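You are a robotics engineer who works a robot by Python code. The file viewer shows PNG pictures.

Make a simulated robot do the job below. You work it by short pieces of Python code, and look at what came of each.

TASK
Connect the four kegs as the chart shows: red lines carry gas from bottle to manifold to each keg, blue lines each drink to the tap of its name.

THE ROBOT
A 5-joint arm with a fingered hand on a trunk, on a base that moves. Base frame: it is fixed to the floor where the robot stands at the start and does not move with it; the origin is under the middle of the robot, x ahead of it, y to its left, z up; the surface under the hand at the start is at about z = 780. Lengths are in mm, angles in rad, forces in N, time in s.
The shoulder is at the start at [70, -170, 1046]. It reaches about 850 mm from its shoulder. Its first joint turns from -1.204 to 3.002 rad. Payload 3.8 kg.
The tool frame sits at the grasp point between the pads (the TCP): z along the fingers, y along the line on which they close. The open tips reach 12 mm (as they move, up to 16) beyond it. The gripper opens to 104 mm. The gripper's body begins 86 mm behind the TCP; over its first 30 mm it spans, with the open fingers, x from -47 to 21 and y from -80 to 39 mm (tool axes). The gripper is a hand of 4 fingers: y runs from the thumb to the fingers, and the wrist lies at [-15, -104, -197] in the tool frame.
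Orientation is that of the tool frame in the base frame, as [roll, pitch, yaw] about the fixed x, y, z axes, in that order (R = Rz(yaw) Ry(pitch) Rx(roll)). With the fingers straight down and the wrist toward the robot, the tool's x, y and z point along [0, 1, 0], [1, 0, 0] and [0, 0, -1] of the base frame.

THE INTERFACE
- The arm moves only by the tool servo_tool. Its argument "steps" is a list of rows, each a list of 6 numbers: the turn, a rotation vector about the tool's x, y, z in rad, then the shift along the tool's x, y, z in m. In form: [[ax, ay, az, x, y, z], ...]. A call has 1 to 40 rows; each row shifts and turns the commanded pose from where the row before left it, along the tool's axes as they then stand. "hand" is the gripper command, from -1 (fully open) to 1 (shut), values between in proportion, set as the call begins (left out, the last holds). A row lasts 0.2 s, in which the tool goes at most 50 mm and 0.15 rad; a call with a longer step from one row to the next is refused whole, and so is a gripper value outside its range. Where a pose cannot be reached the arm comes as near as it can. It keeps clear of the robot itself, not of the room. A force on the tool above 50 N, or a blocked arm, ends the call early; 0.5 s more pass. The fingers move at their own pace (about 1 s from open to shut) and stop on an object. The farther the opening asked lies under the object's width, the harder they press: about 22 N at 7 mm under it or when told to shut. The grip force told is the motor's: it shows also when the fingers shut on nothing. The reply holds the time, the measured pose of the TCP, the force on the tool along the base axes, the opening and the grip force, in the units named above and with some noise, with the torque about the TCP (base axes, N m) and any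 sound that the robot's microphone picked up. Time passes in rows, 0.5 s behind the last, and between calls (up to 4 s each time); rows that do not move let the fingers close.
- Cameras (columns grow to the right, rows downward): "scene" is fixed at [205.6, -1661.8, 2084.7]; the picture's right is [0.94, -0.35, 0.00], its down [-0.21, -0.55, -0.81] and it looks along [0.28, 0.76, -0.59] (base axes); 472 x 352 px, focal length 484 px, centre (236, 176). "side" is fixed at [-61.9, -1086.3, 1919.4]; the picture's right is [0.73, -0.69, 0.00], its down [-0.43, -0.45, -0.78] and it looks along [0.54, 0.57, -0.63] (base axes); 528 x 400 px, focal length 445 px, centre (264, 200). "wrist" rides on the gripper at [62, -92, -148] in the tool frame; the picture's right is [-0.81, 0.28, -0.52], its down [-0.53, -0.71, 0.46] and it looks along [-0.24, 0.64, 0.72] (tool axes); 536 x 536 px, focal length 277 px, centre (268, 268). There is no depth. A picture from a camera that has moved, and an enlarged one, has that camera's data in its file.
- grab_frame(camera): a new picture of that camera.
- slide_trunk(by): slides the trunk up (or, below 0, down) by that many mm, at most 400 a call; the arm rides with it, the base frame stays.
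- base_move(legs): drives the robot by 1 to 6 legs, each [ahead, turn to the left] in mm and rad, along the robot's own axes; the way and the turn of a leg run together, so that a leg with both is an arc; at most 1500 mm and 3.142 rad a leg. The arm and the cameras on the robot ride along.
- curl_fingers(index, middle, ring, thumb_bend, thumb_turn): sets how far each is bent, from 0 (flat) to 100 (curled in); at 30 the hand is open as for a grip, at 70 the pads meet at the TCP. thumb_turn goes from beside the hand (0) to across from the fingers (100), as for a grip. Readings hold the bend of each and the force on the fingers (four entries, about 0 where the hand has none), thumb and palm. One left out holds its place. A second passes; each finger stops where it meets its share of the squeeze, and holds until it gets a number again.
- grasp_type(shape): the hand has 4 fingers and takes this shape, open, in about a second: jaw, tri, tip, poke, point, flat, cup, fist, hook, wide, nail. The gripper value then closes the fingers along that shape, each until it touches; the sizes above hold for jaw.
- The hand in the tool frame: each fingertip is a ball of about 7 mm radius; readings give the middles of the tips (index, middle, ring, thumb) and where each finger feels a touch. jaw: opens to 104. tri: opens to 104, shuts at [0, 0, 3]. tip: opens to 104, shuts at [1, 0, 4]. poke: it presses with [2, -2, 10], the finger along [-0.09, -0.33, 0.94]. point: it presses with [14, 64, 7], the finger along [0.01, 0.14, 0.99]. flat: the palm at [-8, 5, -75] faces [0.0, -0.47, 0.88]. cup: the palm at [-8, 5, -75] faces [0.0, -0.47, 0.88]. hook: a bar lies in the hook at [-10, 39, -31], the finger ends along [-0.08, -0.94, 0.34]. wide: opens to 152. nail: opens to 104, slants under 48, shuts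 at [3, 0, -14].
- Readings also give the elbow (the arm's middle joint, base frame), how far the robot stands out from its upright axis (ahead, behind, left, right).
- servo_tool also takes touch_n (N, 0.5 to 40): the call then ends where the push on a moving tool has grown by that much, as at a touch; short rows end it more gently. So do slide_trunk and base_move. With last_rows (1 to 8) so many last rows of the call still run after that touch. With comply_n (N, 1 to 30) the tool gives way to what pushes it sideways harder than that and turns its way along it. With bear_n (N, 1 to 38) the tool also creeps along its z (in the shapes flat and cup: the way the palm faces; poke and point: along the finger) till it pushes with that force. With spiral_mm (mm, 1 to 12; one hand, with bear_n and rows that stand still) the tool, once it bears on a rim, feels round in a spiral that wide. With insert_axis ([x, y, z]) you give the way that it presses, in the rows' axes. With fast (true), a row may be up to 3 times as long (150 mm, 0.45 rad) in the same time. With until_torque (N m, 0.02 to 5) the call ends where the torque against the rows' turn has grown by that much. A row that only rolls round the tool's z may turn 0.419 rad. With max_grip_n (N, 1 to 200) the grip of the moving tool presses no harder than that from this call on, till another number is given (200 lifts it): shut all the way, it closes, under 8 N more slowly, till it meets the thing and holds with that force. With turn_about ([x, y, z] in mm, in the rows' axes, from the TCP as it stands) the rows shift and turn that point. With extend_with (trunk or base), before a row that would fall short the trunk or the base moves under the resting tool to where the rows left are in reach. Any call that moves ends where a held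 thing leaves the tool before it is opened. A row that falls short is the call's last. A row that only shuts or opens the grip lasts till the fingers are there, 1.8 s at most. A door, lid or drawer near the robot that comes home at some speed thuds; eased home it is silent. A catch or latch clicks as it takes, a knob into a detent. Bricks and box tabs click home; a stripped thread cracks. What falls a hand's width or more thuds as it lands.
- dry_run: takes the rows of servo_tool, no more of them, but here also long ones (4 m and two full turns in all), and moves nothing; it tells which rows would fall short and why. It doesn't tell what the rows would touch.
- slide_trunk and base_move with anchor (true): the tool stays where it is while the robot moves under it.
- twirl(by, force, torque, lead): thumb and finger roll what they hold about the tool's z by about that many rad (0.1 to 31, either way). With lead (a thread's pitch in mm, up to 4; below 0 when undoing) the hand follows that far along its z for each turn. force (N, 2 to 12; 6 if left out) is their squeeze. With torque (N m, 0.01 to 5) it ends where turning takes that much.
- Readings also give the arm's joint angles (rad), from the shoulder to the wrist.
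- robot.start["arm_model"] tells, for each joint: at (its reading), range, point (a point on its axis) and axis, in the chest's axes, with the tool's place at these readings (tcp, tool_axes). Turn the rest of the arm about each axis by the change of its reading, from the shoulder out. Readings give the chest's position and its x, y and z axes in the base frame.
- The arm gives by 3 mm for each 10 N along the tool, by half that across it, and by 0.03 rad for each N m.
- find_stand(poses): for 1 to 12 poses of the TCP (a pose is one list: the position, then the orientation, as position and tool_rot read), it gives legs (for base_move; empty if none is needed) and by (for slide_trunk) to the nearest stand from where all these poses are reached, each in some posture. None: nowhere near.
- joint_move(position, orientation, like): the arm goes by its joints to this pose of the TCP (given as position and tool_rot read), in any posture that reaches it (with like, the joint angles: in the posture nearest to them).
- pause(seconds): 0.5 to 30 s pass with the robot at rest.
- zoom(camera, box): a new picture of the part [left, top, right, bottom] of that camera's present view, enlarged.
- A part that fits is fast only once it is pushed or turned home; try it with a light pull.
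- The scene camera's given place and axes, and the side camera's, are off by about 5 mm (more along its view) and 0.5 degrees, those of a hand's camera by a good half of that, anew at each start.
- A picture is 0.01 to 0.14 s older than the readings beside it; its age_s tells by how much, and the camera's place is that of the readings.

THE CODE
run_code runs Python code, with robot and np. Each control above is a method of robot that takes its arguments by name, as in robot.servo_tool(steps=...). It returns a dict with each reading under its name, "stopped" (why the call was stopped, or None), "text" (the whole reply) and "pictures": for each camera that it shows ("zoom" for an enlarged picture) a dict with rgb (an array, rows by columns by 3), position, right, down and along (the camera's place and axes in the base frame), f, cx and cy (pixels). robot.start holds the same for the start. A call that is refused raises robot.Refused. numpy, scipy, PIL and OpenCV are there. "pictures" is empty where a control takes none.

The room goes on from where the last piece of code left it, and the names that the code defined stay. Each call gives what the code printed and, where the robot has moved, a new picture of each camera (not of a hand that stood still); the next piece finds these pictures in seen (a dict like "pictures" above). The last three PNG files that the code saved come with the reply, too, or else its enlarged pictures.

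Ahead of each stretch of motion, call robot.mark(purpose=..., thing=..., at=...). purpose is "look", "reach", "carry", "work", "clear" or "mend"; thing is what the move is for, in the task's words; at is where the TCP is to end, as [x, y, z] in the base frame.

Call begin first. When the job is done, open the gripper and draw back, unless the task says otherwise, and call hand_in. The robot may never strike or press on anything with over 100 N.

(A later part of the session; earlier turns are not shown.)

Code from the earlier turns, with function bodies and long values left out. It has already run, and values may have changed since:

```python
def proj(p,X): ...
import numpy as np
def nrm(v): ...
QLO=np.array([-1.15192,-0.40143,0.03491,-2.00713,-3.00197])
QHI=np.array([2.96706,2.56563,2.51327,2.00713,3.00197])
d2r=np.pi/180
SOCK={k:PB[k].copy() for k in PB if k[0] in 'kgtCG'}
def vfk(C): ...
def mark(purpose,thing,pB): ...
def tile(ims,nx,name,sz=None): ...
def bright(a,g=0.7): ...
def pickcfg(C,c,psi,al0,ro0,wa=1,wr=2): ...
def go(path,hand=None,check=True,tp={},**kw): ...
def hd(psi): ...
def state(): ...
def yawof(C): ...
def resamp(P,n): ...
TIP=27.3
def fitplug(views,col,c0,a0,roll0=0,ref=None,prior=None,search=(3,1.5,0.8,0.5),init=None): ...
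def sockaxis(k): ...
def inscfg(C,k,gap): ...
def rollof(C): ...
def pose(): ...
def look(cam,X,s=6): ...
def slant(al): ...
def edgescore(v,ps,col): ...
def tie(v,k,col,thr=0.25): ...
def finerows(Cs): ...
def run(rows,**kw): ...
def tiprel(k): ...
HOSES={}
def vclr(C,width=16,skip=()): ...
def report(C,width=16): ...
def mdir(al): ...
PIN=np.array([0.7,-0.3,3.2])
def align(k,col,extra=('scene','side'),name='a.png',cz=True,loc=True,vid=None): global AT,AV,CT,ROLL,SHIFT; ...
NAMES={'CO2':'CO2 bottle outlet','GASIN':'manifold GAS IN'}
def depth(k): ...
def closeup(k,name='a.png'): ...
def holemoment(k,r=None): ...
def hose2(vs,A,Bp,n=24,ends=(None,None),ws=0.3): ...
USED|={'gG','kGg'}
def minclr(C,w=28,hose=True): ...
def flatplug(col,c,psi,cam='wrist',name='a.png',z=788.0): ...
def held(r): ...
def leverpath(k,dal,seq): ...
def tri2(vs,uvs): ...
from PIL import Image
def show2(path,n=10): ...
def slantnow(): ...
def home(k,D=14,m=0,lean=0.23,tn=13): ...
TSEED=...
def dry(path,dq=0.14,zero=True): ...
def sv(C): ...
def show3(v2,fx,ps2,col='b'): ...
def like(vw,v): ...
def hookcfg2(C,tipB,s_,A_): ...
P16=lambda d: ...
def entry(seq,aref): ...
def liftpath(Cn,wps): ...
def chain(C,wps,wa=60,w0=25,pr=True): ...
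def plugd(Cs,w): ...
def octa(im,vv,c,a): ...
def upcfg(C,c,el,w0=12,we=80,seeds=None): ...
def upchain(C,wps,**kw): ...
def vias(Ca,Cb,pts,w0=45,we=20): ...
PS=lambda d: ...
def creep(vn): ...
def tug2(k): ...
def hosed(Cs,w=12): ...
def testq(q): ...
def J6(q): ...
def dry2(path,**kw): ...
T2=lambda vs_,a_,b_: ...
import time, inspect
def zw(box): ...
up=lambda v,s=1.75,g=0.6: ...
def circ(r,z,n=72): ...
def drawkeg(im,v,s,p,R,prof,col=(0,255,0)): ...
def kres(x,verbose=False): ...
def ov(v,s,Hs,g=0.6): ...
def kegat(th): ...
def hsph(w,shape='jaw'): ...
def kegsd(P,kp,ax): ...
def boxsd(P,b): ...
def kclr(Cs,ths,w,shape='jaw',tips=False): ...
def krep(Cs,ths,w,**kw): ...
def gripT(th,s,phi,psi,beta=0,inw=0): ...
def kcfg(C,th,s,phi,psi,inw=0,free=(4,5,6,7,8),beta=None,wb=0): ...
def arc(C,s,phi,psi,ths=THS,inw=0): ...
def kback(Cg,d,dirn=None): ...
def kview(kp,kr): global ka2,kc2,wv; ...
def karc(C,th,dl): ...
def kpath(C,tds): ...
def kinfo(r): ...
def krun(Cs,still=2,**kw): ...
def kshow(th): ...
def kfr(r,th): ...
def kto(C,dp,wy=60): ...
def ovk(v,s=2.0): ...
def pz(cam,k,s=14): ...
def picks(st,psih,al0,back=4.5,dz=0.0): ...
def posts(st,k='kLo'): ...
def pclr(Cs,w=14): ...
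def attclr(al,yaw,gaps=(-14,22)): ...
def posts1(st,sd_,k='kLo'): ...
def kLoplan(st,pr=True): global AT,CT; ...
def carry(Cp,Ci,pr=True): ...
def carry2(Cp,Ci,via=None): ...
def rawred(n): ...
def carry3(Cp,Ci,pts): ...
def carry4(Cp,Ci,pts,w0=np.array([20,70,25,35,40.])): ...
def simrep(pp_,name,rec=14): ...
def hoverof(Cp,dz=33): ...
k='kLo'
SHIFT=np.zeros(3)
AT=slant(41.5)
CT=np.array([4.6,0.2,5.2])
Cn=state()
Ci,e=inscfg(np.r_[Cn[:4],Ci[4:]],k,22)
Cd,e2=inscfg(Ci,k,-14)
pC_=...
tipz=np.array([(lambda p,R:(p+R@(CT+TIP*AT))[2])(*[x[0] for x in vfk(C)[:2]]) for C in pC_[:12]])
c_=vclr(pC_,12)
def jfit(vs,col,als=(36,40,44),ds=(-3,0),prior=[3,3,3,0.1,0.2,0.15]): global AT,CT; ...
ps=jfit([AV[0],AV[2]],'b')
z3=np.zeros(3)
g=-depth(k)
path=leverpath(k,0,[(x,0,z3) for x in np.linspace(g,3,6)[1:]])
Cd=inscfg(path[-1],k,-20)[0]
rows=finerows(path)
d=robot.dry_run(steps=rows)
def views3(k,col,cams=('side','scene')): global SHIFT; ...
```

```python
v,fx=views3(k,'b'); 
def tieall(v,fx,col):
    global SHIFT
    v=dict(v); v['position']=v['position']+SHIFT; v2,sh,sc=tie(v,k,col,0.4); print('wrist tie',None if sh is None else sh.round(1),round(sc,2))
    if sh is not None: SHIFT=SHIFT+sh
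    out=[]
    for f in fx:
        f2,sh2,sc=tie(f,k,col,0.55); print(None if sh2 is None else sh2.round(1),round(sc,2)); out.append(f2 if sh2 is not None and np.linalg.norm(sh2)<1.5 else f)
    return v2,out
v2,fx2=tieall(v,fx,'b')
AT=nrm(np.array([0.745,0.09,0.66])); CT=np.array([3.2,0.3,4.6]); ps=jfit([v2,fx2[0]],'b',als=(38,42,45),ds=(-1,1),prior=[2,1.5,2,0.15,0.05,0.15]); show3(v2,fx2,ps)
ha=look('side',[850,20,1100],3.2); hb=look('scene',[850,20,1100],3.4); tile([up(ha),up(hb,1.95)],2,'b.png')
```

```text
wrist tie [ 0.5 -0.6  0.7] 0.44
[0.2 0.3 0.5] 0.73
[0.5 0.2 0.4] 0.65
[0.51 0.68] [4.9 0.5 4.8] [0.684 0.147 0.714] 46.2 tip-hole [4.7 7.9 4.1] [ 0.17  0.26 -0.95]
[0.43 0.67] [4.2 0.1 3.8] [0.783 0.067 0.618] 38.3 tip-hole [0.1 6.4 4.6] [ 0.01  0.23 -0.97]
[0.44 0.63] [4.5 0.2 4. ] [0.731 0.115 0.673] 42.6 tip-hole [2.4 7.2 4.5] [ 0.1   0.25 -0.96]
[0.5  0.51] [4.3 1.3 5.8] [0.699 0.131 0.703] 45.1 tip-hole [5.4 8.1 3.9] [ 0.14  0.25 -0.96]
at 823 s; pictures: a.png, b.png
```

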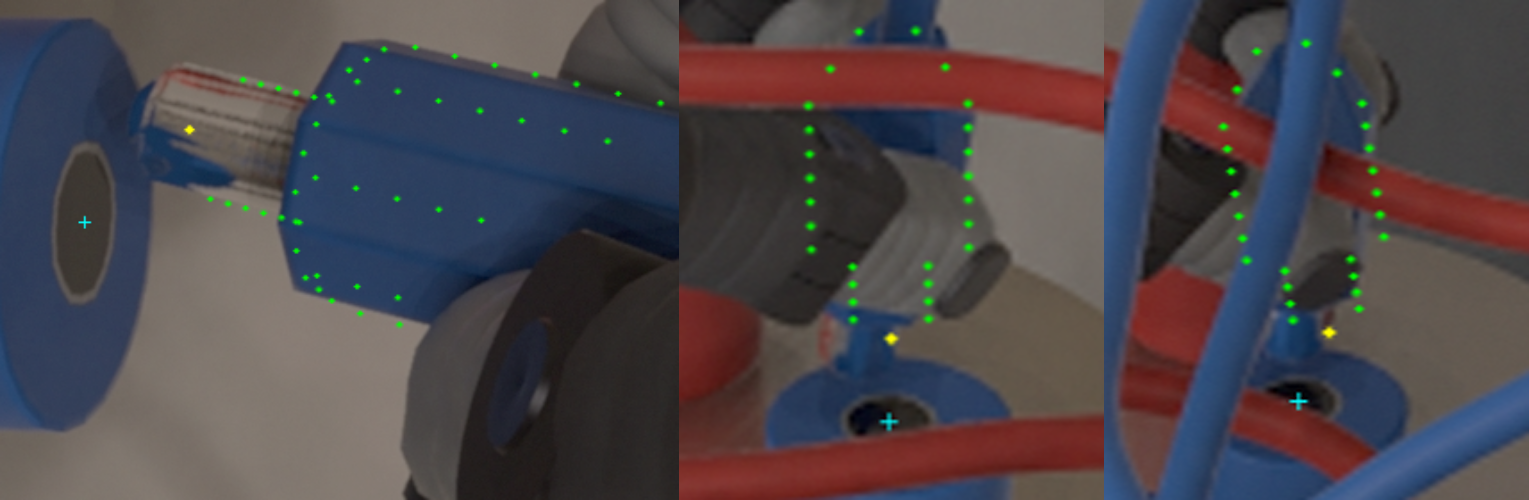

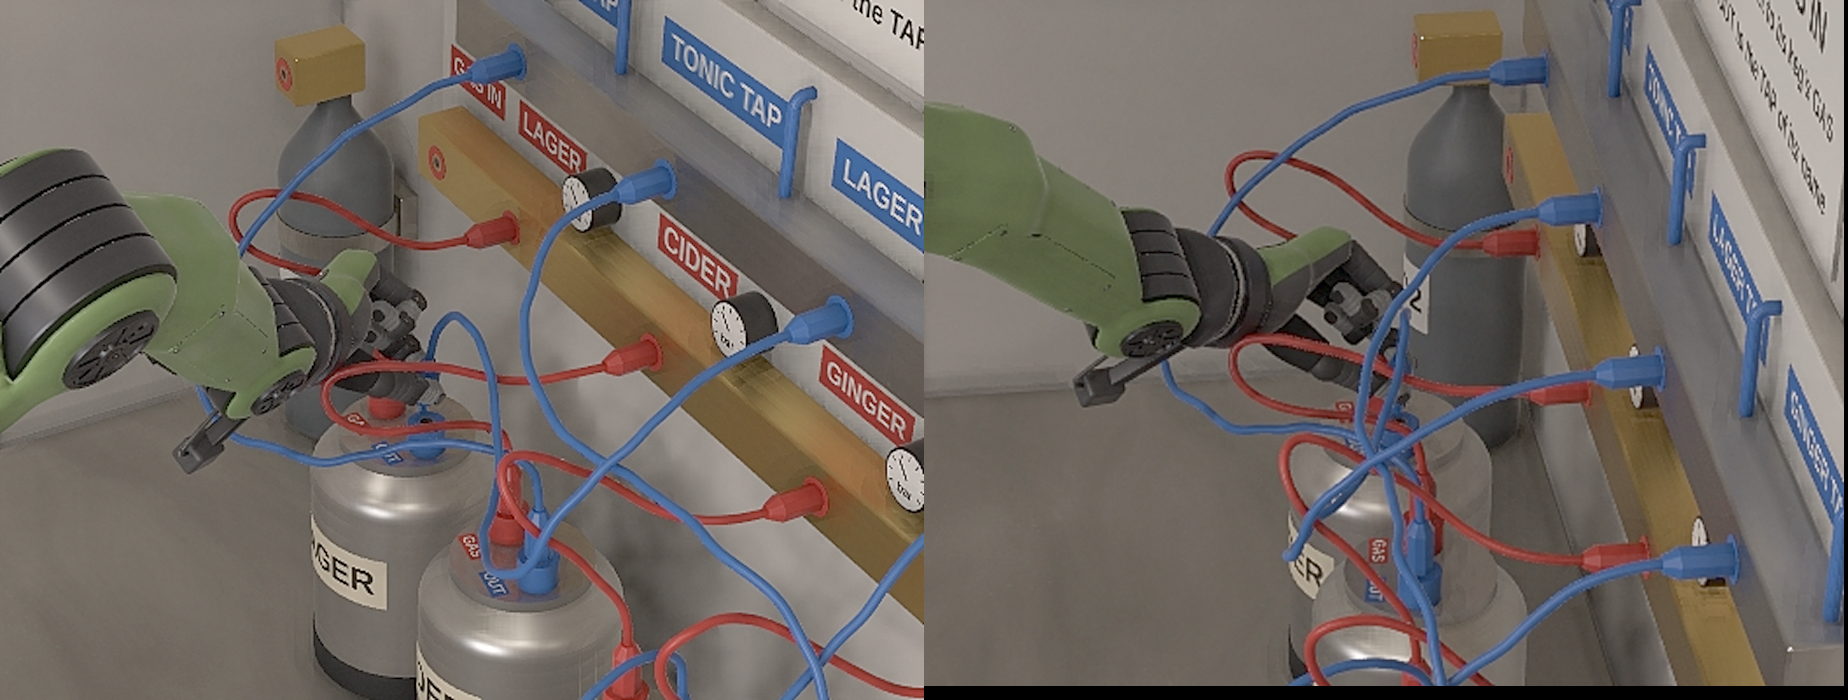

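```python
cS=proj(fx2[0],ps[0]+12*ps[1]); uvS=cS+(np.array([176,368])/2.5-[85,100]); cC=proj(fx2[1],ps[0]+12*ps[1]); uvC=cC+(np.array([1292-1104,352])/2.5-[85,100])
tipW=tri2([v2,fx2[0]],[(166,193),uvS]); print((tipW-SOCK[k]).round(1),(tri2([v2,fx2[0],fx2[1]],[(166,193),uvS,uvC])-SOCK[k]).round(1))
p,R=pose(); p=p+SHIFT; c0=p+R@np.array([3.4,0.3,4.6]); a0=nrm(tipW-c0); print(np.linalg.norm(tipW-c0),R.T@a0); best=[]
for ro in (-0.35,-0.2,0,0.2,0.35):
    for dd in (-1.5,0,1.5):
        q=fitplug([v2],'b',tipW-(TIP+dd)*a0,a0,ro,ref=R[:,1],search=(1.2,0.8,0.5),prior=[2,1.5,2,0.1,0.05,0.15])[0]; best.append((edgescore(v2,q,'b'),q))
best.sort(key=lambda o:-o[0])
for s_,q in best[:5]:
    c_=R.T@(q[0]-p); a_=R.T@q[1]; print(round(s_,2),c_.round(1),a_.round(3),np.degrees(np.arctan2(a_[2],a_[0])).round(1),'roll %.0f'%(q[4]/d2r),'tip-hole',(q[0]+TIP*q[1]-SOCK[k]).round(1),q[1].round(2))
ps=best[0][1]; show3(v2,fx2,ps)
```

```text
[-0.1  7.4  2.3] [0.1 7.5 2.2]
29.904297564634778 [0.81054865 0.07258901 0.58115551]
0.92 [5.7 1.2 5.7] [0.795 0.05  0.605] 37.3 roll 8 tip-hole [0.3 7.3 2.3] [-0.01  0.21 -0.98]
0.89 [5.5 1.6 6.5] [0.792 0.053 0.608] 37.5 roll 4 tip-hole [1.3 7.6 2. ] [-0.    0.22 -0.98]
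0.89 [5.5 1.4 6.2] [0.79  0.053 0.611] 37.8 roll 4 tip-hole [1.1 7.5 2.1] [-0.    0.22 -0.98]
0.89 [5.7 1.2 5.7] [0.794 0.042 0.607] 37.4 roll 9 tip-hole [0.2 7.1 2.3] [-0.01  0.21 -0.98]
0.89 [5.5 1.6 6.5] [0.796 0.039 0.604] 37.2 roll 8 tip-hole [1.  7.4 2. ] [-0.01  0.2  -0.98]
at 823 s; pictures: a.png
```

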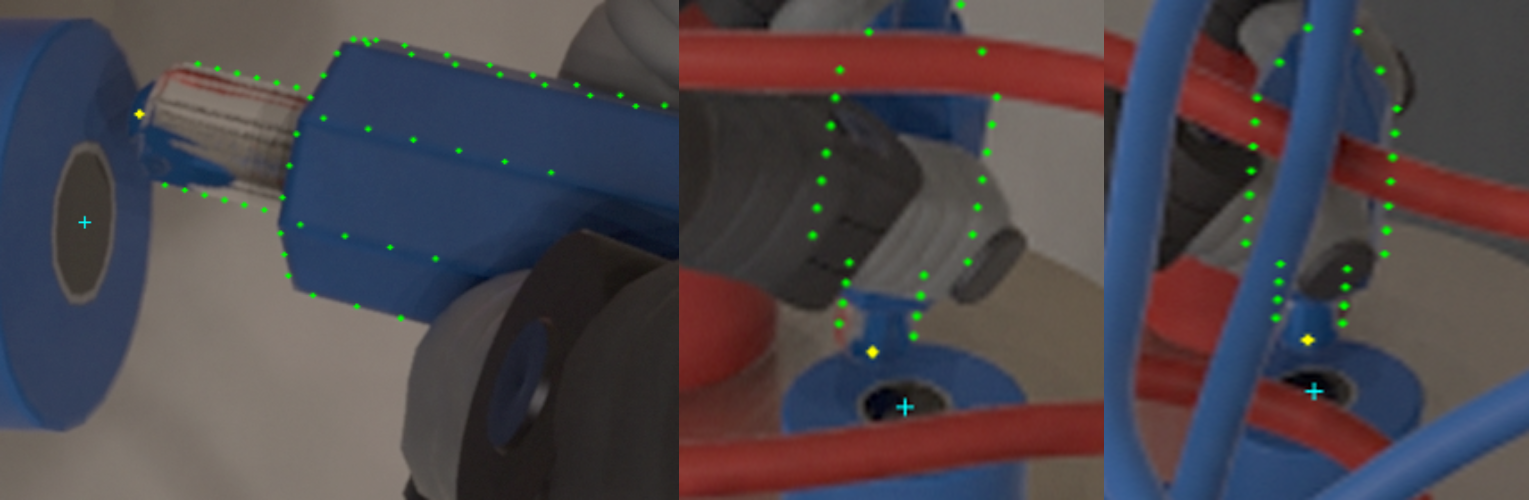

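```python
CT=R.T@(ps[0]-p); AT=R.T@ps[1]; ROLL=ps[4]
path=leverpath(k,0,[(3.2,0,np.array([0.2,5.3,0])),(3.5,0,np.array([0.1,3.3,0])),(3.3,0,np.array([0,1.4,0])),(2.8,0,z3)]); print(report(path,12),hosed(path)); print(path[-1,4:].round(2),yawof(path[-1]))
Cd=inscfg(path[-1],k,-20)[0]; print(Cd[4:].round(2),yawof(Cd),report(Cd,12),hosed(Cd))
rows=finerows(path); d=robot.dry_run(steps=rows); print(d['text'][:30])
if 'every row' in d['text'] and minclr(path,12,hose=False).min()>8:
    r=run(rows); v,fx=views3(k,'b'); tile([bright(x['rgb']) for x in [v]+fx],3,'a1.png')
```

```text
fing 44@0 hand 90@4 arm 165@0 body 309@0 self 224@0 cam 90@0 hose -11@0 jlim 0.17  R5 2(s3) R2 -12(s42) plug 12
[-0.69  2.39  1.56 -0.19  1.3 ] -4.6479659964782885
[-0.76  2.41  1.57 -0.27  1.36] -7.499228464567726 fing 24@0 hand 68@0 arm 154@0 body 309@0 self 223@0 cam 90@0 hose -14@0 jlim 0.15  R5 6(s32) R2 -14(s42) plug 7
every row is in reach
fingerti
t 823.8 stop None | p [ 869.6  100.7 1029.9] F [-0.3  0.1 -0.4] T [0.02, -0.02, 0.02] w 10.1 gf 21.8 | base [ 74.2 -46.7] 46.83 h 1155.4 q [-0.693  2.391  1.564 -0.197  1.306] | model err [ 0.7 -2.1  2. ] [ 0.001 -0.     0.003]
    {'touch': [[2.0, 8.1, 2.8], None, None, [0.9, -7.8, 2.3]], "joints allow a turn about the tool's z of": [0.0, 0.0], 'stops so far': 1}
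at 824 s; pictures: scene, wrist, side, a1.png
```

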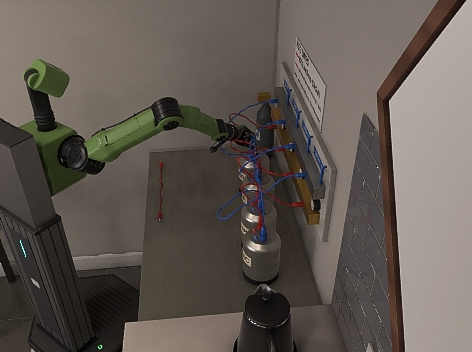

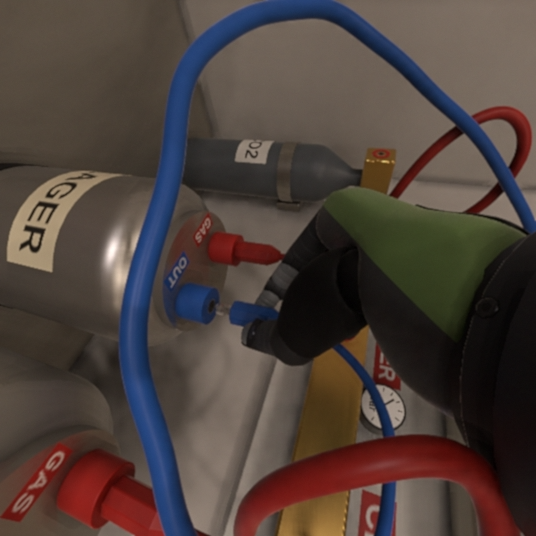

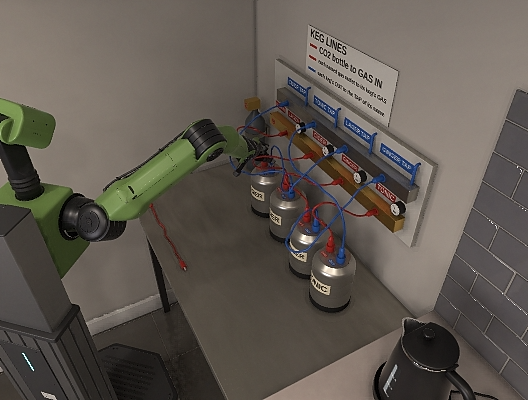

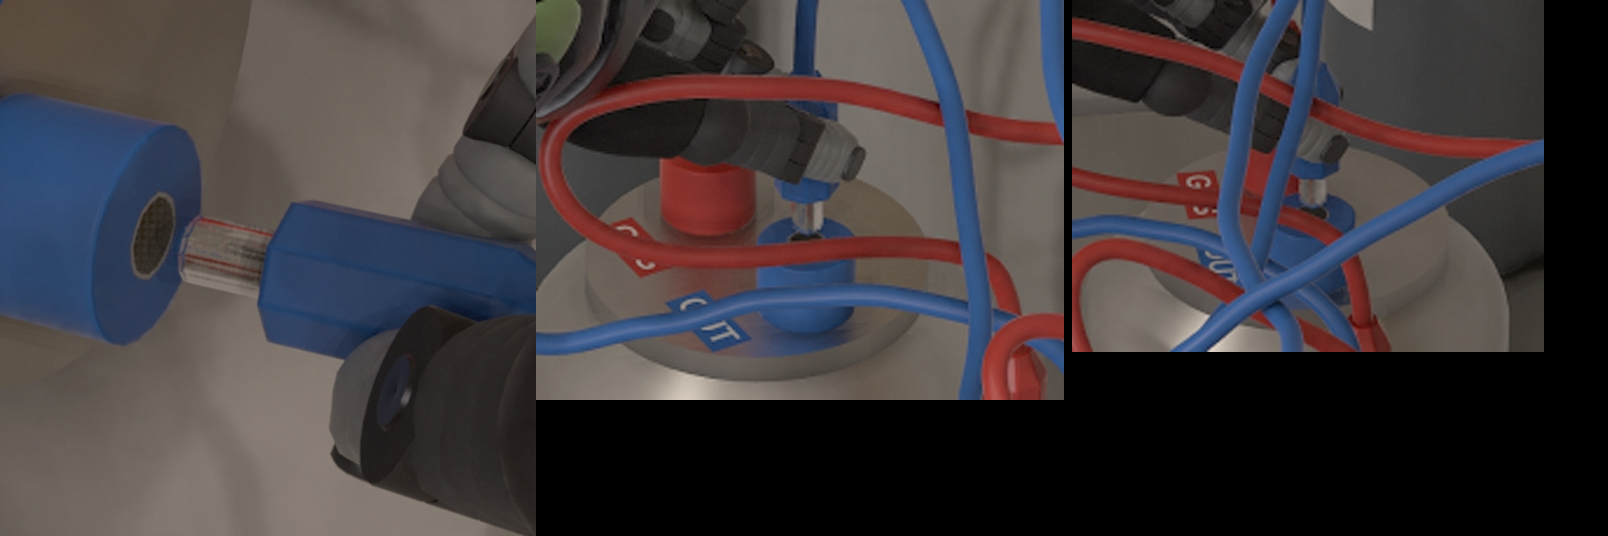

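```python
v2,fx2=tieall(v,fx,'b')
def wfit(v2,col,ros=(-0.15,0,0.15),dds=(-1,0,1),n=4):
    p,R=pose(); p=p+SHIFT; c0=p+R@CT; a0=R@AT; best=[]
    for ro in ros:
        for dd in dds:
            q=fitplug([v2],col,c0+dd*a0,a0,ROLL+ro,ref=R[:,1],search=(1.2,0.8,0.5),prior=[2,1.5,2,0.1,0.05,0.15])[0]; best.append((edgescore(v2,q,col),q))
    best.sort(key=lambda o:-o[0])
    for s_,q in best[:n]:
        c_=R.T@(q[0]-p); a_=R.T@q[1]; print(round(s_,2),c_.round(1),a_.round(3),np.degrees(np.arctan2(a_[2],a_[0])).round(1),'roll %.0f'%(q[4]/d2r),'tip-hole',(q[0]+TIP*q[1]-SOCK[k]).round(1),q[1].round(2))
    return best[0][1],p,R
ps,p,R=wfit(v2,'b'); show3(v2,fx2,ps)
```

```text
wrist tie [-0.3  0.4 -0.2] 0.67
None 0.38
None 0.41
0.9 [5.1 1.5 6.5] [0.78  0.043 0.624] 38.7 roll 4 tip-hole [ 0.7 -0.1  3.3] [ 0.02 -0.   -1.  ]
0.9 [5.1 1.7 6.7] [0.781 0.041 0.623] 38.6 roll 4 tip-hole [ 0.8 -0.1  3.2] [ 0.02 -0.01 -1.  ]
0.9 [5.2 1.5 6.4] [0.781 0.042 0.623] 38.6 roll 4 tip-hole [ 0.5 -0.2  3.4] [ 0.02 -0.01 -1.  ]
0.9 [5.2 1.5 6.4] [0.78  0.041 0.624] 38.6 roll 4 tip-hole [ 0.6 -0.2  3.4] [ 0.02 -0.01 -1.  ]
at 824 s; pictures: a.png
```

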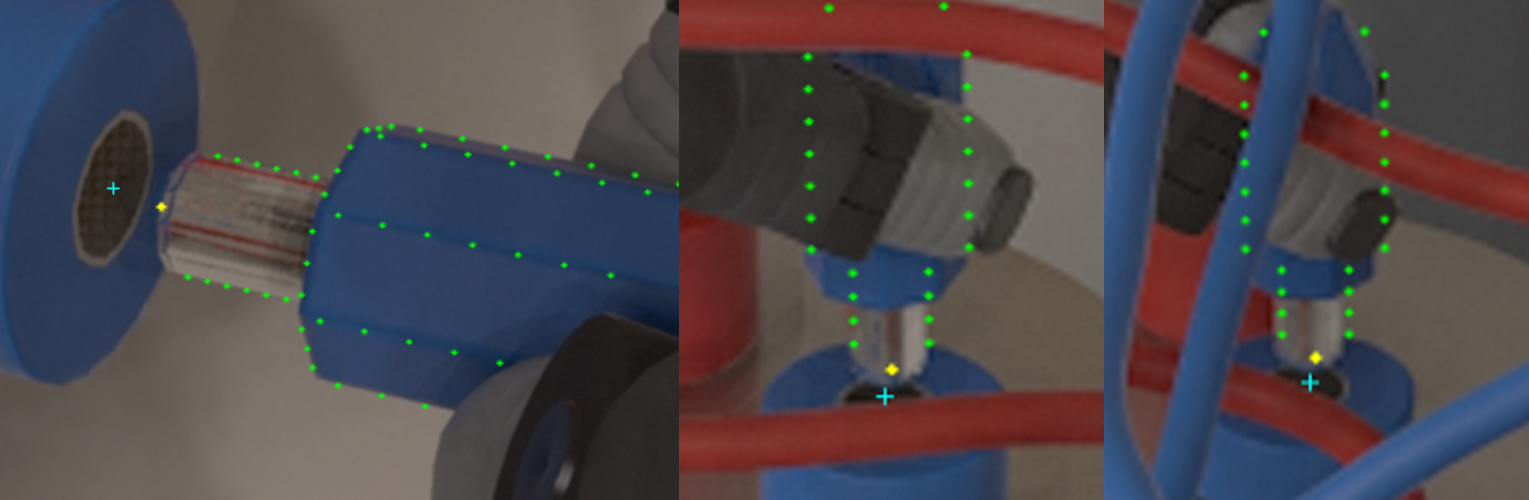

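```python
CT=R.T@(ps[0]-p-[0.4,0,0]); AT=R.T@ps[1]; ROLL=ps[4]
path=leverpath(k,0,[(g_,0,z3) for g_ in (1.5,0,-1.5,-3,-4.5,-6,-7.5)])
r=run(finerows(path),touch_n=7); print('depth %.1f'%depth(k),holemoment(k),r.get('heard'))
v,fx=views3(k,'b'); tile([bright(x['rgb']) for x in [v]+fx],3,'a1.png')
```

```text
t 825.5 stop None | p [ 870.1  103.1 1019.2] F [0.3 1.1 3. ] T [0.04, -0.04, 0.01] w 10.2 gf 21.9 | base [ 74.6 -47.9] 46.84 h 1157.0 q [-0.723  2.405  1.552 -0.204  1.347] | model err [ 0.1  0.5 -0.1] [-0.001 -0.004  0.   ]
    {'touch': [[0.4, 8.2, 3.1], None, None, [0.2, -8.2, 2.6]], "joints allow a turn about the tool's z of": [0.0, 0.0], 'stops so far': 1}
depth 7.0 push 3.0 side(y) 1.0 side(m) 0.2 | moment about m 14 about y -13 None
at 826 s; pictures: scene, wrist, side, a1.png
```

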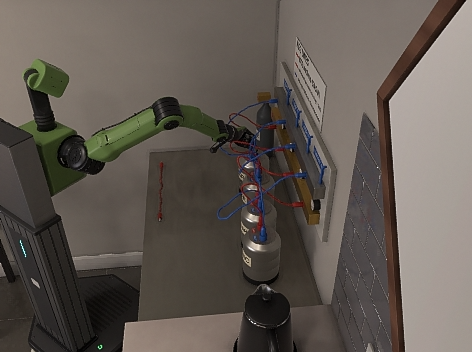

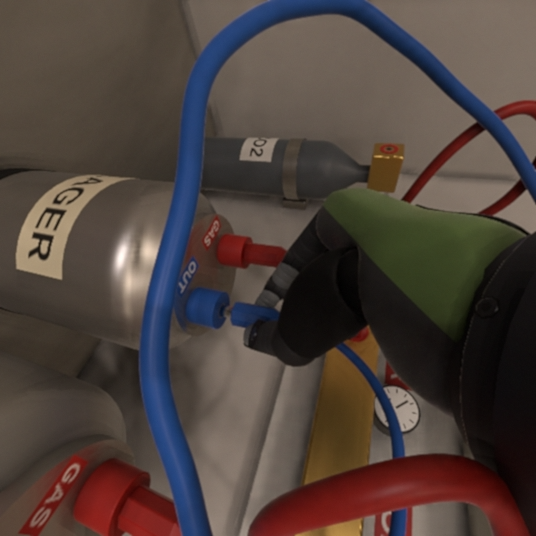

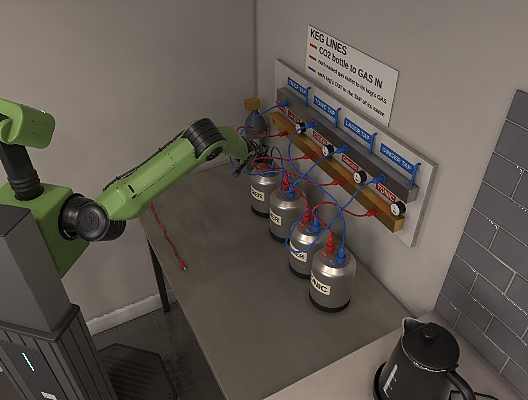

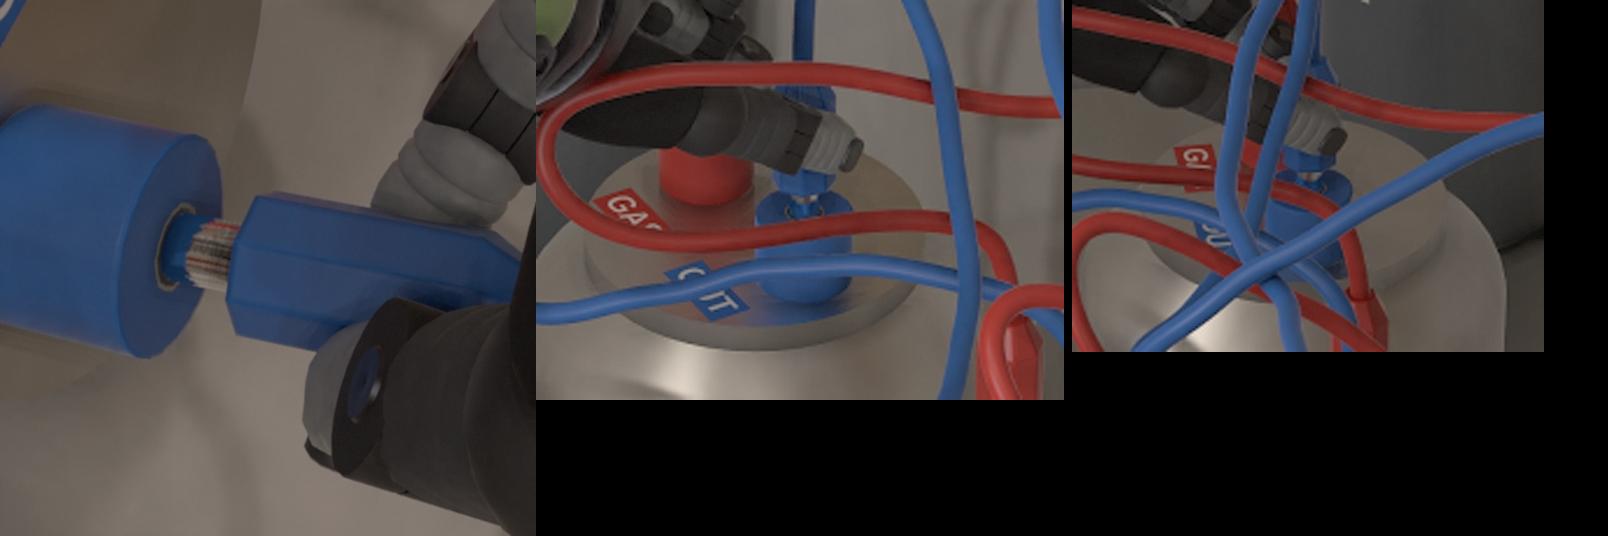

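```python
v2=dict(v); v2['position']=v['position']+SHIFT
ps,p,R=wfit(v2,'b',ros=(0,),dds=(-2,-1,0),n=3); CT=R.T@(ps[0]-p); AT=R.T@ps[1]
a=sockaxis(k); ax=tiprel(k)[1]; m=np.cross(a,R[:,1]); off=(PIN-CT)@mdir(slantnow()); mm=float(np.clip(20*(ax@m)-0.6*max(off,0),-3,2)); print('off',off,'mm',mm,'depth',depth(k),ax@a)
if depth(k)>3.2 and ax@a>0.99:
    r=home(k,14,mm)
    if r.get('heard')=='snap': r=tug2(k); USED.add(k)
    closeup(k)
```

```text
0.91 [4.1 1.4 6.3] [0.77  0.028 0.637] 39.6 roll 2 tip-hole [ 1.6  0.6 -6.1] [ 0.02 -0.02 -1.  ]
0.91 [4.1 1.6 6.6] [0.771 0.026 0.636] 39.5 roll 2 tip-hole [ 1.8  0.7 -6.2] [ 0.02 -0.02 -1.  ]
0.91 [4.2 1.3 6.1] [0.77  0.025 0.637] 39.6 roll 2 tip-hole [ 1.4  0.5 -6. ] [ 0.02 -0.02 -1.  ]
off -0.21168924677404707 mm 0.41730900612005845 depth 6.1 1.0
t 827.6 stop None | p [ 869.5  101.2 1010.7] F [ 0.4  5.1 10.3] T [0.15, -0.04, 0.01] w 10.0 gf 21.7 | base [ 72.8 -47.3] 46.84 h 1156.2 q [-0.745  2.409  1.559 -0.244  1.363] | model err [ 0.5 -0.2  0.8] [ 0.001 -0.002 -0.001]
    {'touch': [[1.1, 9.0, 3.8], None, None, [-0.3, -7.0, 2.7]], "joints allow a turn about the tool's z of": [0.0, 0.0], 'heard': 'snap', 'stops so far': 1}
heard snap depth 14.7 push 10.3 side(y) 4.6 side(m) -0.2 | moment about m 13 about y 22
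t 829.1 stop None | p [ 870.4  101.3 1011.8] F [-0.2 -0.5 -3. ] T [-0.01, 0.01, -0.04] w 9.6 gf 21.9 | base [ 74.3 -47.1] 46.82 h 1155.5 q [-0.74   2.412  1.552 -0.218  1.358] | model err [ 0.8 -2.   0.5] [ 0.001  0.001 -0.001]
    {'touch': [[0.6, 7.9, 2.9], None, None, [0.6, -8.4, 2.6]], "joints allow a turn about the tool's z of": [0.0, 0.0], 'stops so far': 1}
pull 3.0 depth 12.9 None
at 829 s; pictures: scene, wrist, side, a.png
```

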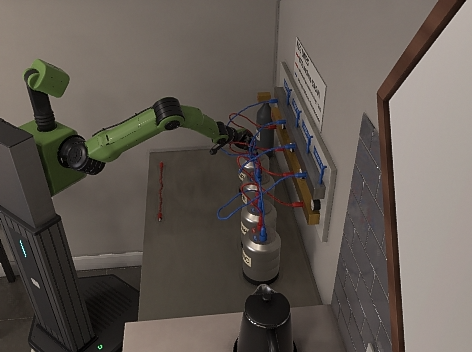

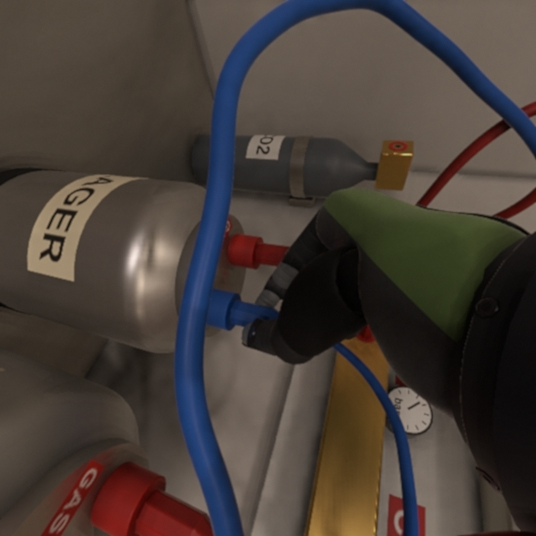

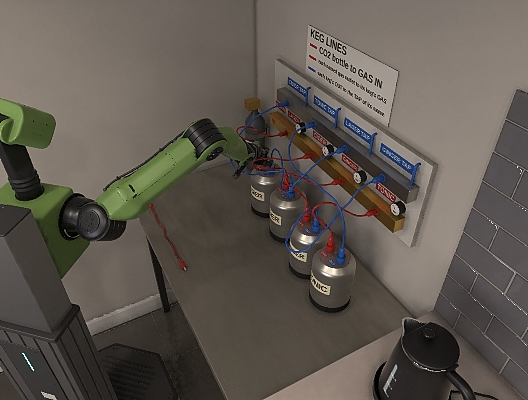

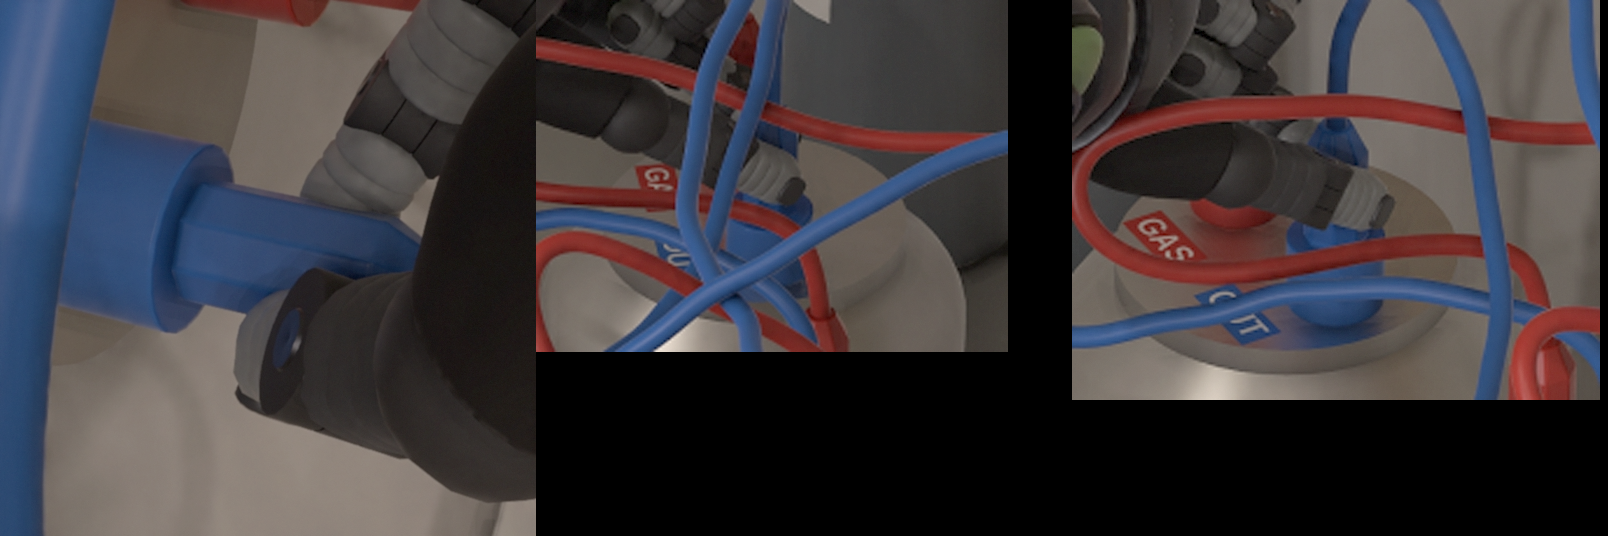

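```python
ha=look('side',[850,-40,1090],3.2); hb=look('scene',[850,-40,1090],3.4)
Image.fromarray(ov(ha,2.6,[HOSES[n] for n in ('R2','B4','R3','B1')])).save('a.png'); Image.fromarray(ov(hb,2.8,[HOSES[n] for n in ('R2','B4','R3','B1')])).save('b.png')
print(TSEED); print(NAMES)
```

```text
([0.3, 1.0, 0.9, -1.7, 2.3], [0.8, 1.0, 0.9, -1.6, 2.0], [1.2, 0.6, 1.0, -1.5, 1.7], [1.0, 1.2, 0.9, -1.6, 1.5], [0.8, 0.3, 1.2, -1.4, 1.8])
{'CO2': 'CO2 bottle outlet', 'GASIN': 'manifold GAS IN', 'gL': 'LAGER gas outlet', 'tL': 'LAGER TAP', 'kLg': 'LAGER keg GAS post', 'kLo': 'LAGER keg OUT post', 'gC': 'CIDER gas outlet', 'tC': 'CIDER TAP', 'kCg': 'CIDER keg GAS post', 'kCo': 'CIDER keg OUT post', 'gG': 'GINGER gas outlet', 'tG': 'GINGER TAP', 'kGg': 'GINGER keg GAS post', 'kGo': 'GINGER keg OUT post', 'gT': 'TONIC gas outlet', 'tT': 'TONIC TAP', 'kTg': 'TONIC keg GAS post', 'kTo': 'TONIC keg OUT post'}
at 829 s; pictures: a.png, b.png
```

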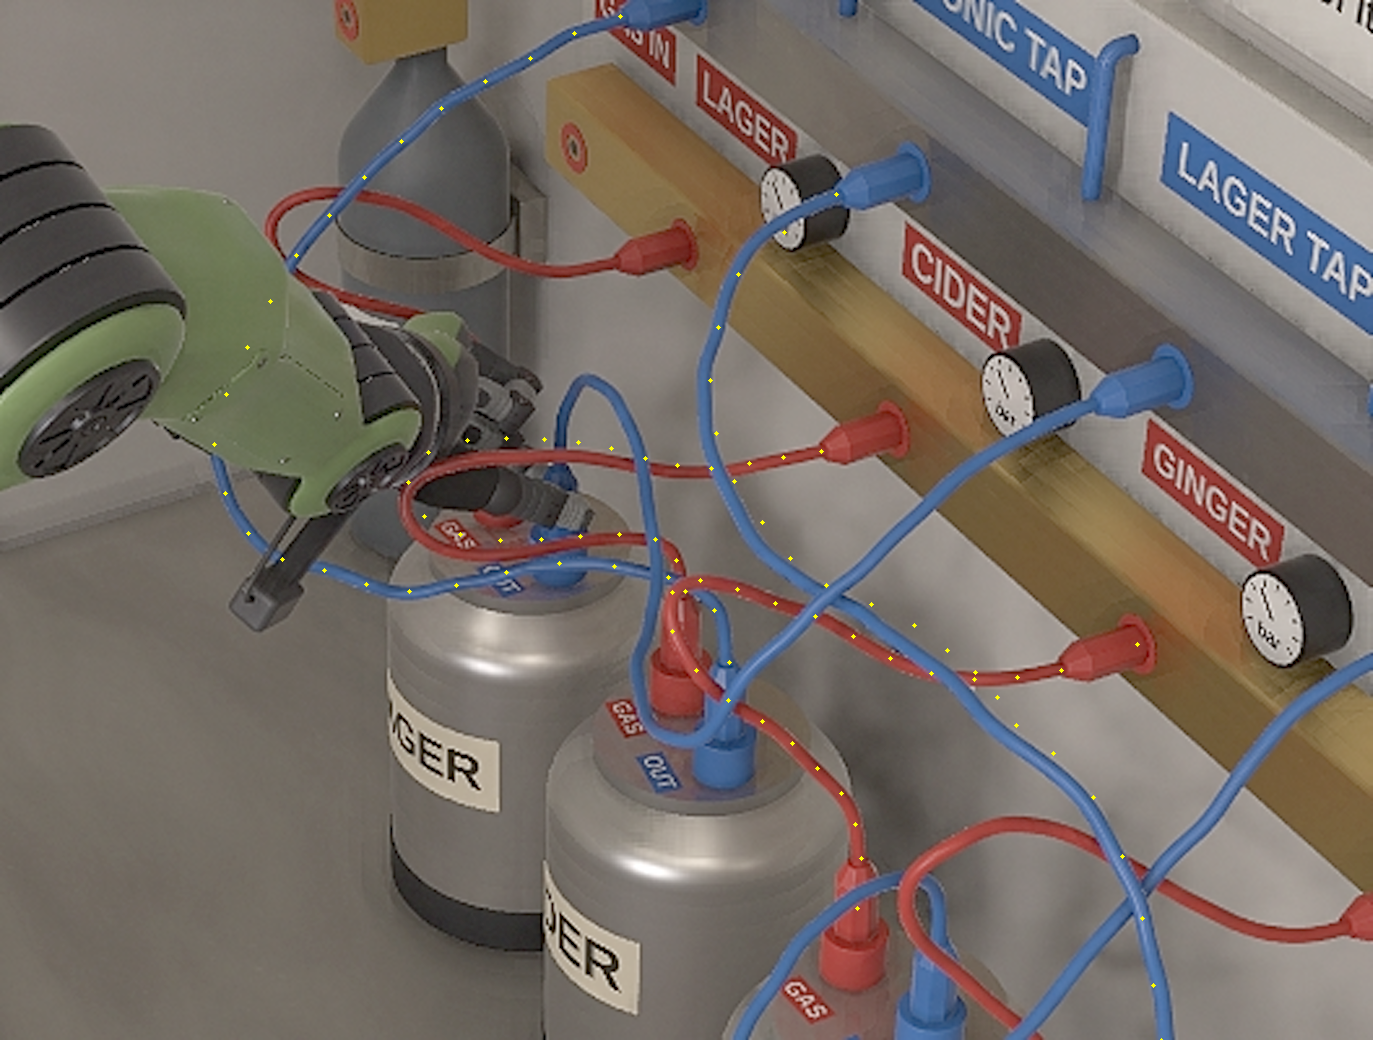

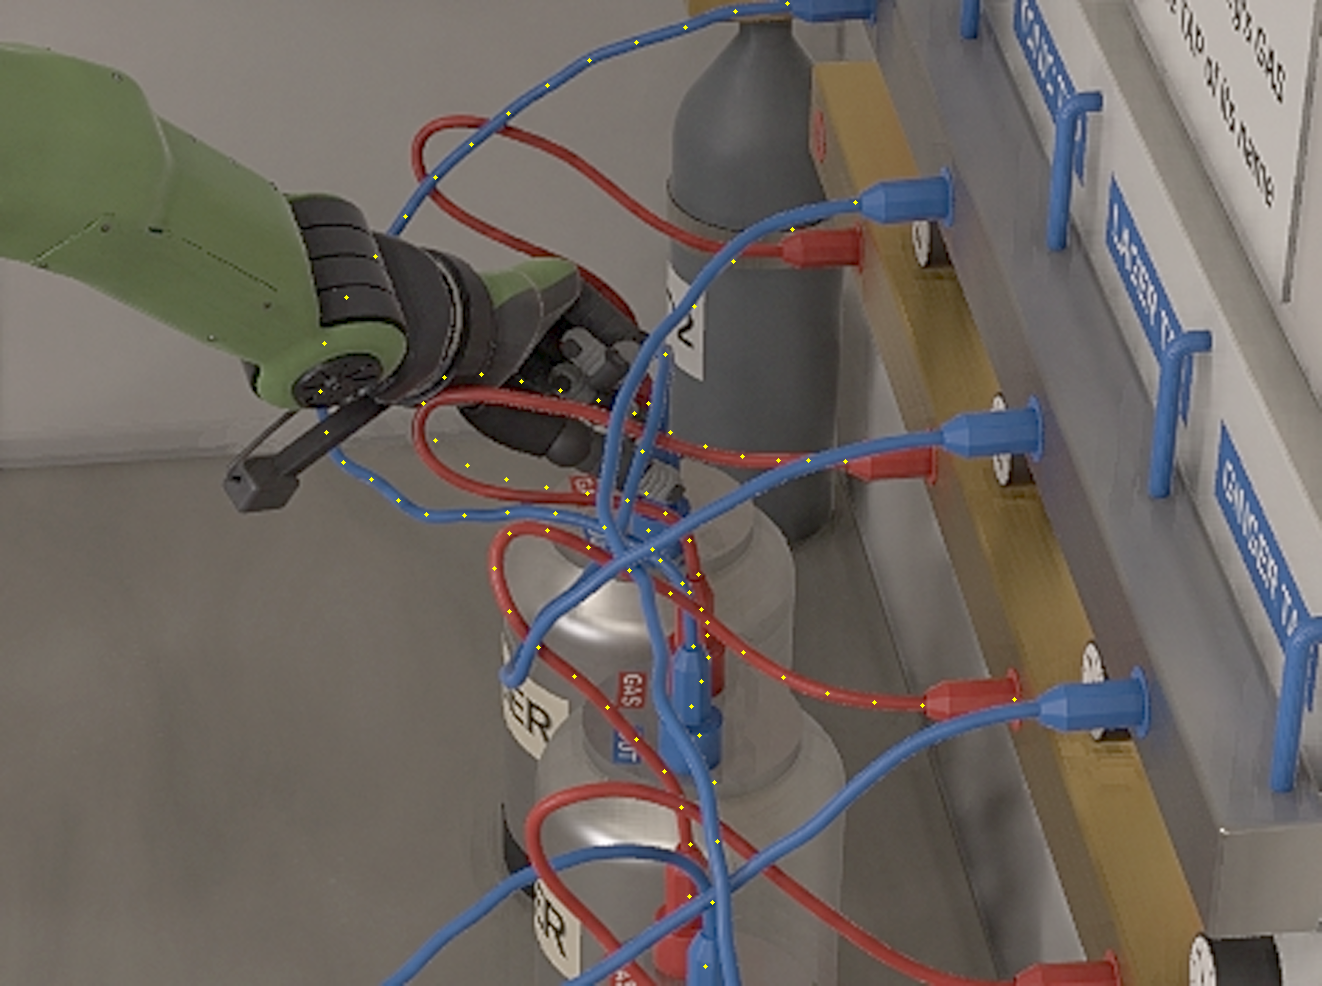

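```python
B2n=hose2([ha,hb],np.array([(560,465),(563,410),(585,378),(615,400),(640,460),(652,540),(655,590),(640,650),(640,710),(665,740),(700,740),(730,695),(790,635),(860,565),(950,475),(1030,430),(1098,402)])/2.6,np.array([(668,420),(666,380),(665,350),(662,390),(640,470),(622,540),(590,575),(550,610),(520,660),(508,682),(530,650),(570,600),(650,550),(730,500),(820,455),(900,440),(945,438)])/2.8,n=26)
HOSES['B2']=resamp(np.vstack([SOCK['kLo']+[0,0,35],B2n[1:-1],SOCK['tL']-[35,0,0]]),26); print(HOSES['B2'][::2].round().tolist(),np.linalg.norm(np.diff(HOSES['B2'],axis=0),axis=1).sum())
CT_k,AT_k=CT.copy(),AT.copy()
cR,aR=flatplug('r',np.array([463,364,788.]),90,cam='side',name='a.png'); cR2,aR2=flatplug('r',np.array([463,364,788.]),90,cam='scene',name='b.png')
Cn=state(); print(Cn.round(2))
SD2=[[-0.79,2.16,1.92,-0.27,2.67],[-0.1,0.6,1.5,-0.5,1.7],[-0.55,1.2,1.3,0.1,2.3],[0.1,0.5,0.6,0.1,1.7],[-0.3,0.3,1.6,-0.4,1.2]]
def picksR(st,al0=30,c=None,psih=90):
    out=[]
    for s in SD2:
        C,al,ro,e,ey=pickcfg(np.r_[st,s],c,psih*d2r,al0,0,wa=1,wr=2)
        if e>0.3 or abs(ey)>0.5 or (C[4:]<QLO+0.1).any() or (C[4:]>QHI-0.1).any() or C[6]<0.25: continue
        if not any(np.abs(C-o[0]).max()<0.05 for o in out): out.append((C,al,ro))
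    return out
cRp=cR-3*aR+[0,0,1.]; t0=time.time()
for th in (60,70,80,90,100):
    for hh in (1060,1150,1250,1350):
        for C,al,ro in picksR(np.r_[Cn[:2],th*d2r,hh],c=cRp):
            print(th,hh,C[4:].round(2),'al %.0f ro %.0f'%(al,ro),report(C,28).replace('@0',''))
print(time.time()-t0)
```

```text
[[873.0, 101.0, 1027.0], [870.0, 84.0, 1064.0], [863.0, 49.0, 1087.0], [853.0, 8.0, 1092.0], [839.0, -30.0, 1080.0], [818.0, -65.0, 1072.0], [796.0, -101.0, 1072.0], [782.0, -140.0, 1083.0], [780.0, -173.0, 1109.0], [796.0, -190.0, 1144.0], [830.0, -191.0, 1169.0], [867.0, -186.0, 1189.0], [907.0, -189.0, 1203.0]] 531.1679926965481
flat plug [464.3 365.  788. ] heading 86.8 raw [463.8 362.5 790. ] [0.05 1.   0.03]
flat plug [463.2 364.2 788. ] heading 91.8 raw [463.4 362.  789.5] [-0.03  1.    0.02]
[  74.95  -47.98    0.82 1156.54   -0.74    2.41    1.55   -0.22    1.36]
60 1060 [ 0.32  0.01  2.17 -1.81  1.44] al 43 ro 23 fing -7 hand 25 arm 13 body 248 self 103 cam 90 hose 267 jlim 0.20
60 1150 [ 0.15  0.01  2.02 -1.49  1.44] al 43 ro 23 fing -7 hand 25 arm 51 body 310 self 99 cam 90 hose 267 jlim 0.41
60 1250 [ 0.06  0.    1.77 -1.14  1.44] al 43 ro 23 fing -8 hand 25 arm 121 body 372 self 98 cam 90 hose 267 jlim 0.41
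60 1350 [ 0.06  0.    1.4  -0.78  1.44] al 43 ro 24 fing -8 hand 25 arm 136 body 372 self 98 cam 90 hose 267 jlim 0.41
70 1060 [ 0.26  0.25  2.27 -1.89  1.53] al 37 ro 15 fing -5 hand 39 arm -35 body 256 self 138 cam 90 hose 287 jlim 0.12
70 1150 [ 0.11  0.23  2.1  -1.63  1.55] al 34 ro 17 fing -5 hand 41 arm 16 body 316 self 133 cam 90 hose 278 jlim 0.38
70 1250 [ 0.03  0.2   1.85 -1.33  1.55] al 33 ro 20 fing -6 hand 41 arm 107 body 365 self 128 cam 90 hose 270 jlim 0.60
70 1350 [ 0.03  0.16  1.5  -1.01  1.54] al 32 ro 22 fing -7 hand 40 arm 156 body 365 self 122 cam 90 hose 263 jlim 0.56
80 1150 [ 0.01  0.46  2.18 -1.71  1.72] al 29 ro 10 fing -3 hand 52 arm 17 body 324 self 166 cam 90 hose 303 jlim 0.30
80 1250 [-0.06  0.39  1.92 -1.44  1.71] al 26 ro 14 fing -4 hand 53 arm 110 body 361 self 157 cam 90 hose 289 jlim 0.57
80 1350 [-0.05  0.32  1.58 -1.14  1.68] al 25 ro 18 fing -6 hand 52 arm 163 body 361 self 146 cam 90 hose 277 jlim 0.72
90 1150 [-0.22  0.74  2.26 -1.71  2.04] al 28 ro 2 fing 0 hand 57 arm 63 body 333 self 204 cam 90 hose 242 jlim 0.25
90 1250 [-0.22  0.6   1.99 -1.49  1.95] al 23 ro 8 fing -2 hand 60 arm 137 body 360 self 185 cam 90 hose 258 jlim 0.52
90 1350 [-0.17  0.48  1.64 -1.22  1.86] al 20 ro 13 fing -4 hand 61 arm 164 body 360 self 169 cam 90 hose 284 jlim 0.79
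100 1150 [-0.7   1.21  2.33 -1.59  2.81] al 35 ro -2 fing 0 hand 49 arm 115 body 336 self 239 cam 90 hose 135 jlim 0.19
100 1250 [-0.48  0.82  2.04 -1.46  2.33] al 24 ro 3 fing -0 hand 62 arm 144 body 361 self 211 cam 90 hose 198 jlim 0.47
100 1350 [-0.34  0.62  1.69 -1.25  2.11] al 18 ro 8 fing -2 hand 66 arm 160 body 361 self 186 cam 90 hose 251 jlim 0.76
8.417553663253784
at 829 s; pictures: a.png, b.png
```

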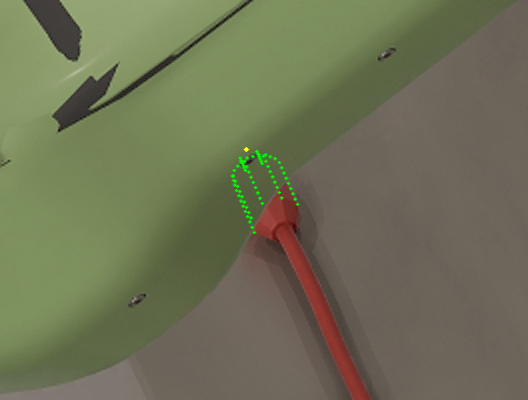

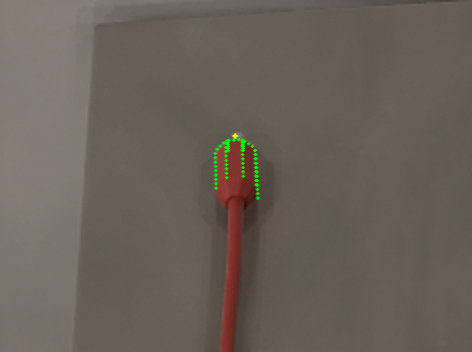

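```python
cR=np.array([463.3,364.2,788.]); aR=hd(90*d2r); cRp=cR-3*aR+[0,0,1.]
AT=slant(28); CT=PIN+4*AT; t0=time.time()
def allins(k,st,seeds):
    o=[]
    for sd_ in seeds:
        C,e=inscfg(np.r_[st,sd_],k,-20)
        if e>0.05: continue
        C2,e2=inscfg(C,k,22); Q=np.array([C[4:],C2[4:]])
        if e2<0.05 and (Q>QLO+0.1).all() and (Q<QHI-0.1).all() and C[6]>0.35 and not any(np.abs(C-x[0]).max()<0.05 for x in o): o.append((C,C2))
    return o
SDW=list(TSEED)+[[-0.5,1.5,1.2,-1.2,2.6],[0.5,0.3,1.5,-1.5,0.3],[0.6,0.8,1.3,-1.7,0.5]]
for k_ in ('GASIN','CO2'):
  for xy in ((97,119),(126,119)):
    for th in (60,70,80):
        for hh in (1150,1300,1450):
            for C,C2 in allins(k_,np.r_[xy,th*d2r,hh],SDW):
                print(k_,xy,th,hh,C[4:].round(2),'roll %.0f>%.0f dq %.2f'%(rollof(C2),rollof(C),np.abs(C-C2).max()),report(np.array([C,C2]),12).replace('@0','').replace('@1',''))
print(time.time()-t0)
```

```text
GASIN (97, 119) 60 1450 [ 0.92  0.72  0.48 -1.3   2.32] roll 18>24 dq 0.40 fing 4 hand 39 arm 94 body 205 self 212 cam 90 hose 26 jlim 0.44
GASIN (97, 119) 70 1450 [ 0.8   0.88  0.46 -1.35  2.34] roll 6>15 dq 0.37 fing 4 hand 38 arm 104 body 198 self 225 cam 90 hose 39 jlim 0.38
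GASIN (126, 119) 60 1450 [ 0.74  0.71  0.78 -1.5   2.37] roll 16>20 dq 0.28 fing 4 hand 39 arm 98 body 205 self 207 cam 90 hose 29 jlim 0.31
GASIN (126, 119) 70 1450 [ 0.62  0.87  0.74 -1.56  2.4 ] roll 3>8 dq 0.27 fing 4 hand 37 arm 99 body 198 self 222 cam 90 hose 43 jlim 0.24
GASIN (126, 119) 80 1450 [ 0.51  0.99  0.59 -1.55  2.41] roll -11>-3 dq 0.27 fing 4 hand 35 arm 64 body 194 self 233 cam 90 hose 56 jlim 0.22
CO2 (97, 119) 60 1300 [ 1.15  0.58  0.75 -1.64  2.42] roll 35>38 dq 0.29 fing 3 hand 58 arm 46 body 205 self 209 cam 90 hose 153 jlim 0.16
CO2 (97, 119) 60 1450 [ 1.07  0.53  0.37 -1.2   2.48] roll 34>38 dq 0.45 fing 3 hand 58 arm 43 body 205 self 195 cam 90 hose 155 jlim 0.34
CO2 (97, 119) 70 1450 [ 0.97  0.71  0.44 -1.32  2.49] roll 24>30 dq 0.37 fing 3 hand 31 arm 9 body 198 self 212 cam 90 hose 167 jlim 0.40
CO2 (97, 119) 80 1450 [ 0.91  0.88  0.35 -1.34  2.49] roll 13>21 dq 0.36 fing 3 hand 2 arm -25 body 194 self 227 cam 90 hose 176 jlim 0.32
CO2 (126, 119) 60 1450 [ 0.9   0.51  0.72 -1.43  2.54] roll 33>35 dq 0.30 fing 3 hand 56 arm 40 body 205 self 188 cam 90 hose 156 jlim 0.39
CO2 (126, 119) 70 1450 [ 0.82  0.69  0.71 -1.52  2.54] roll 22>25 dq 0.27 fing 3 hand 25 arm 3 body 198 self 206 cam 90 hose 170 jlim 0.29
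CO2 (126, 119) 80 1450 [ 0.75  0.85  0.62 -1.57  2.54] roll 9>15 dq 0.26 fing 3 hand -7 arm -35 body 194 self 222 cam 90 hose 181 jlim 0.22
15.05163836479187
at 829 s; pictures: none, as the robot has not moved
```

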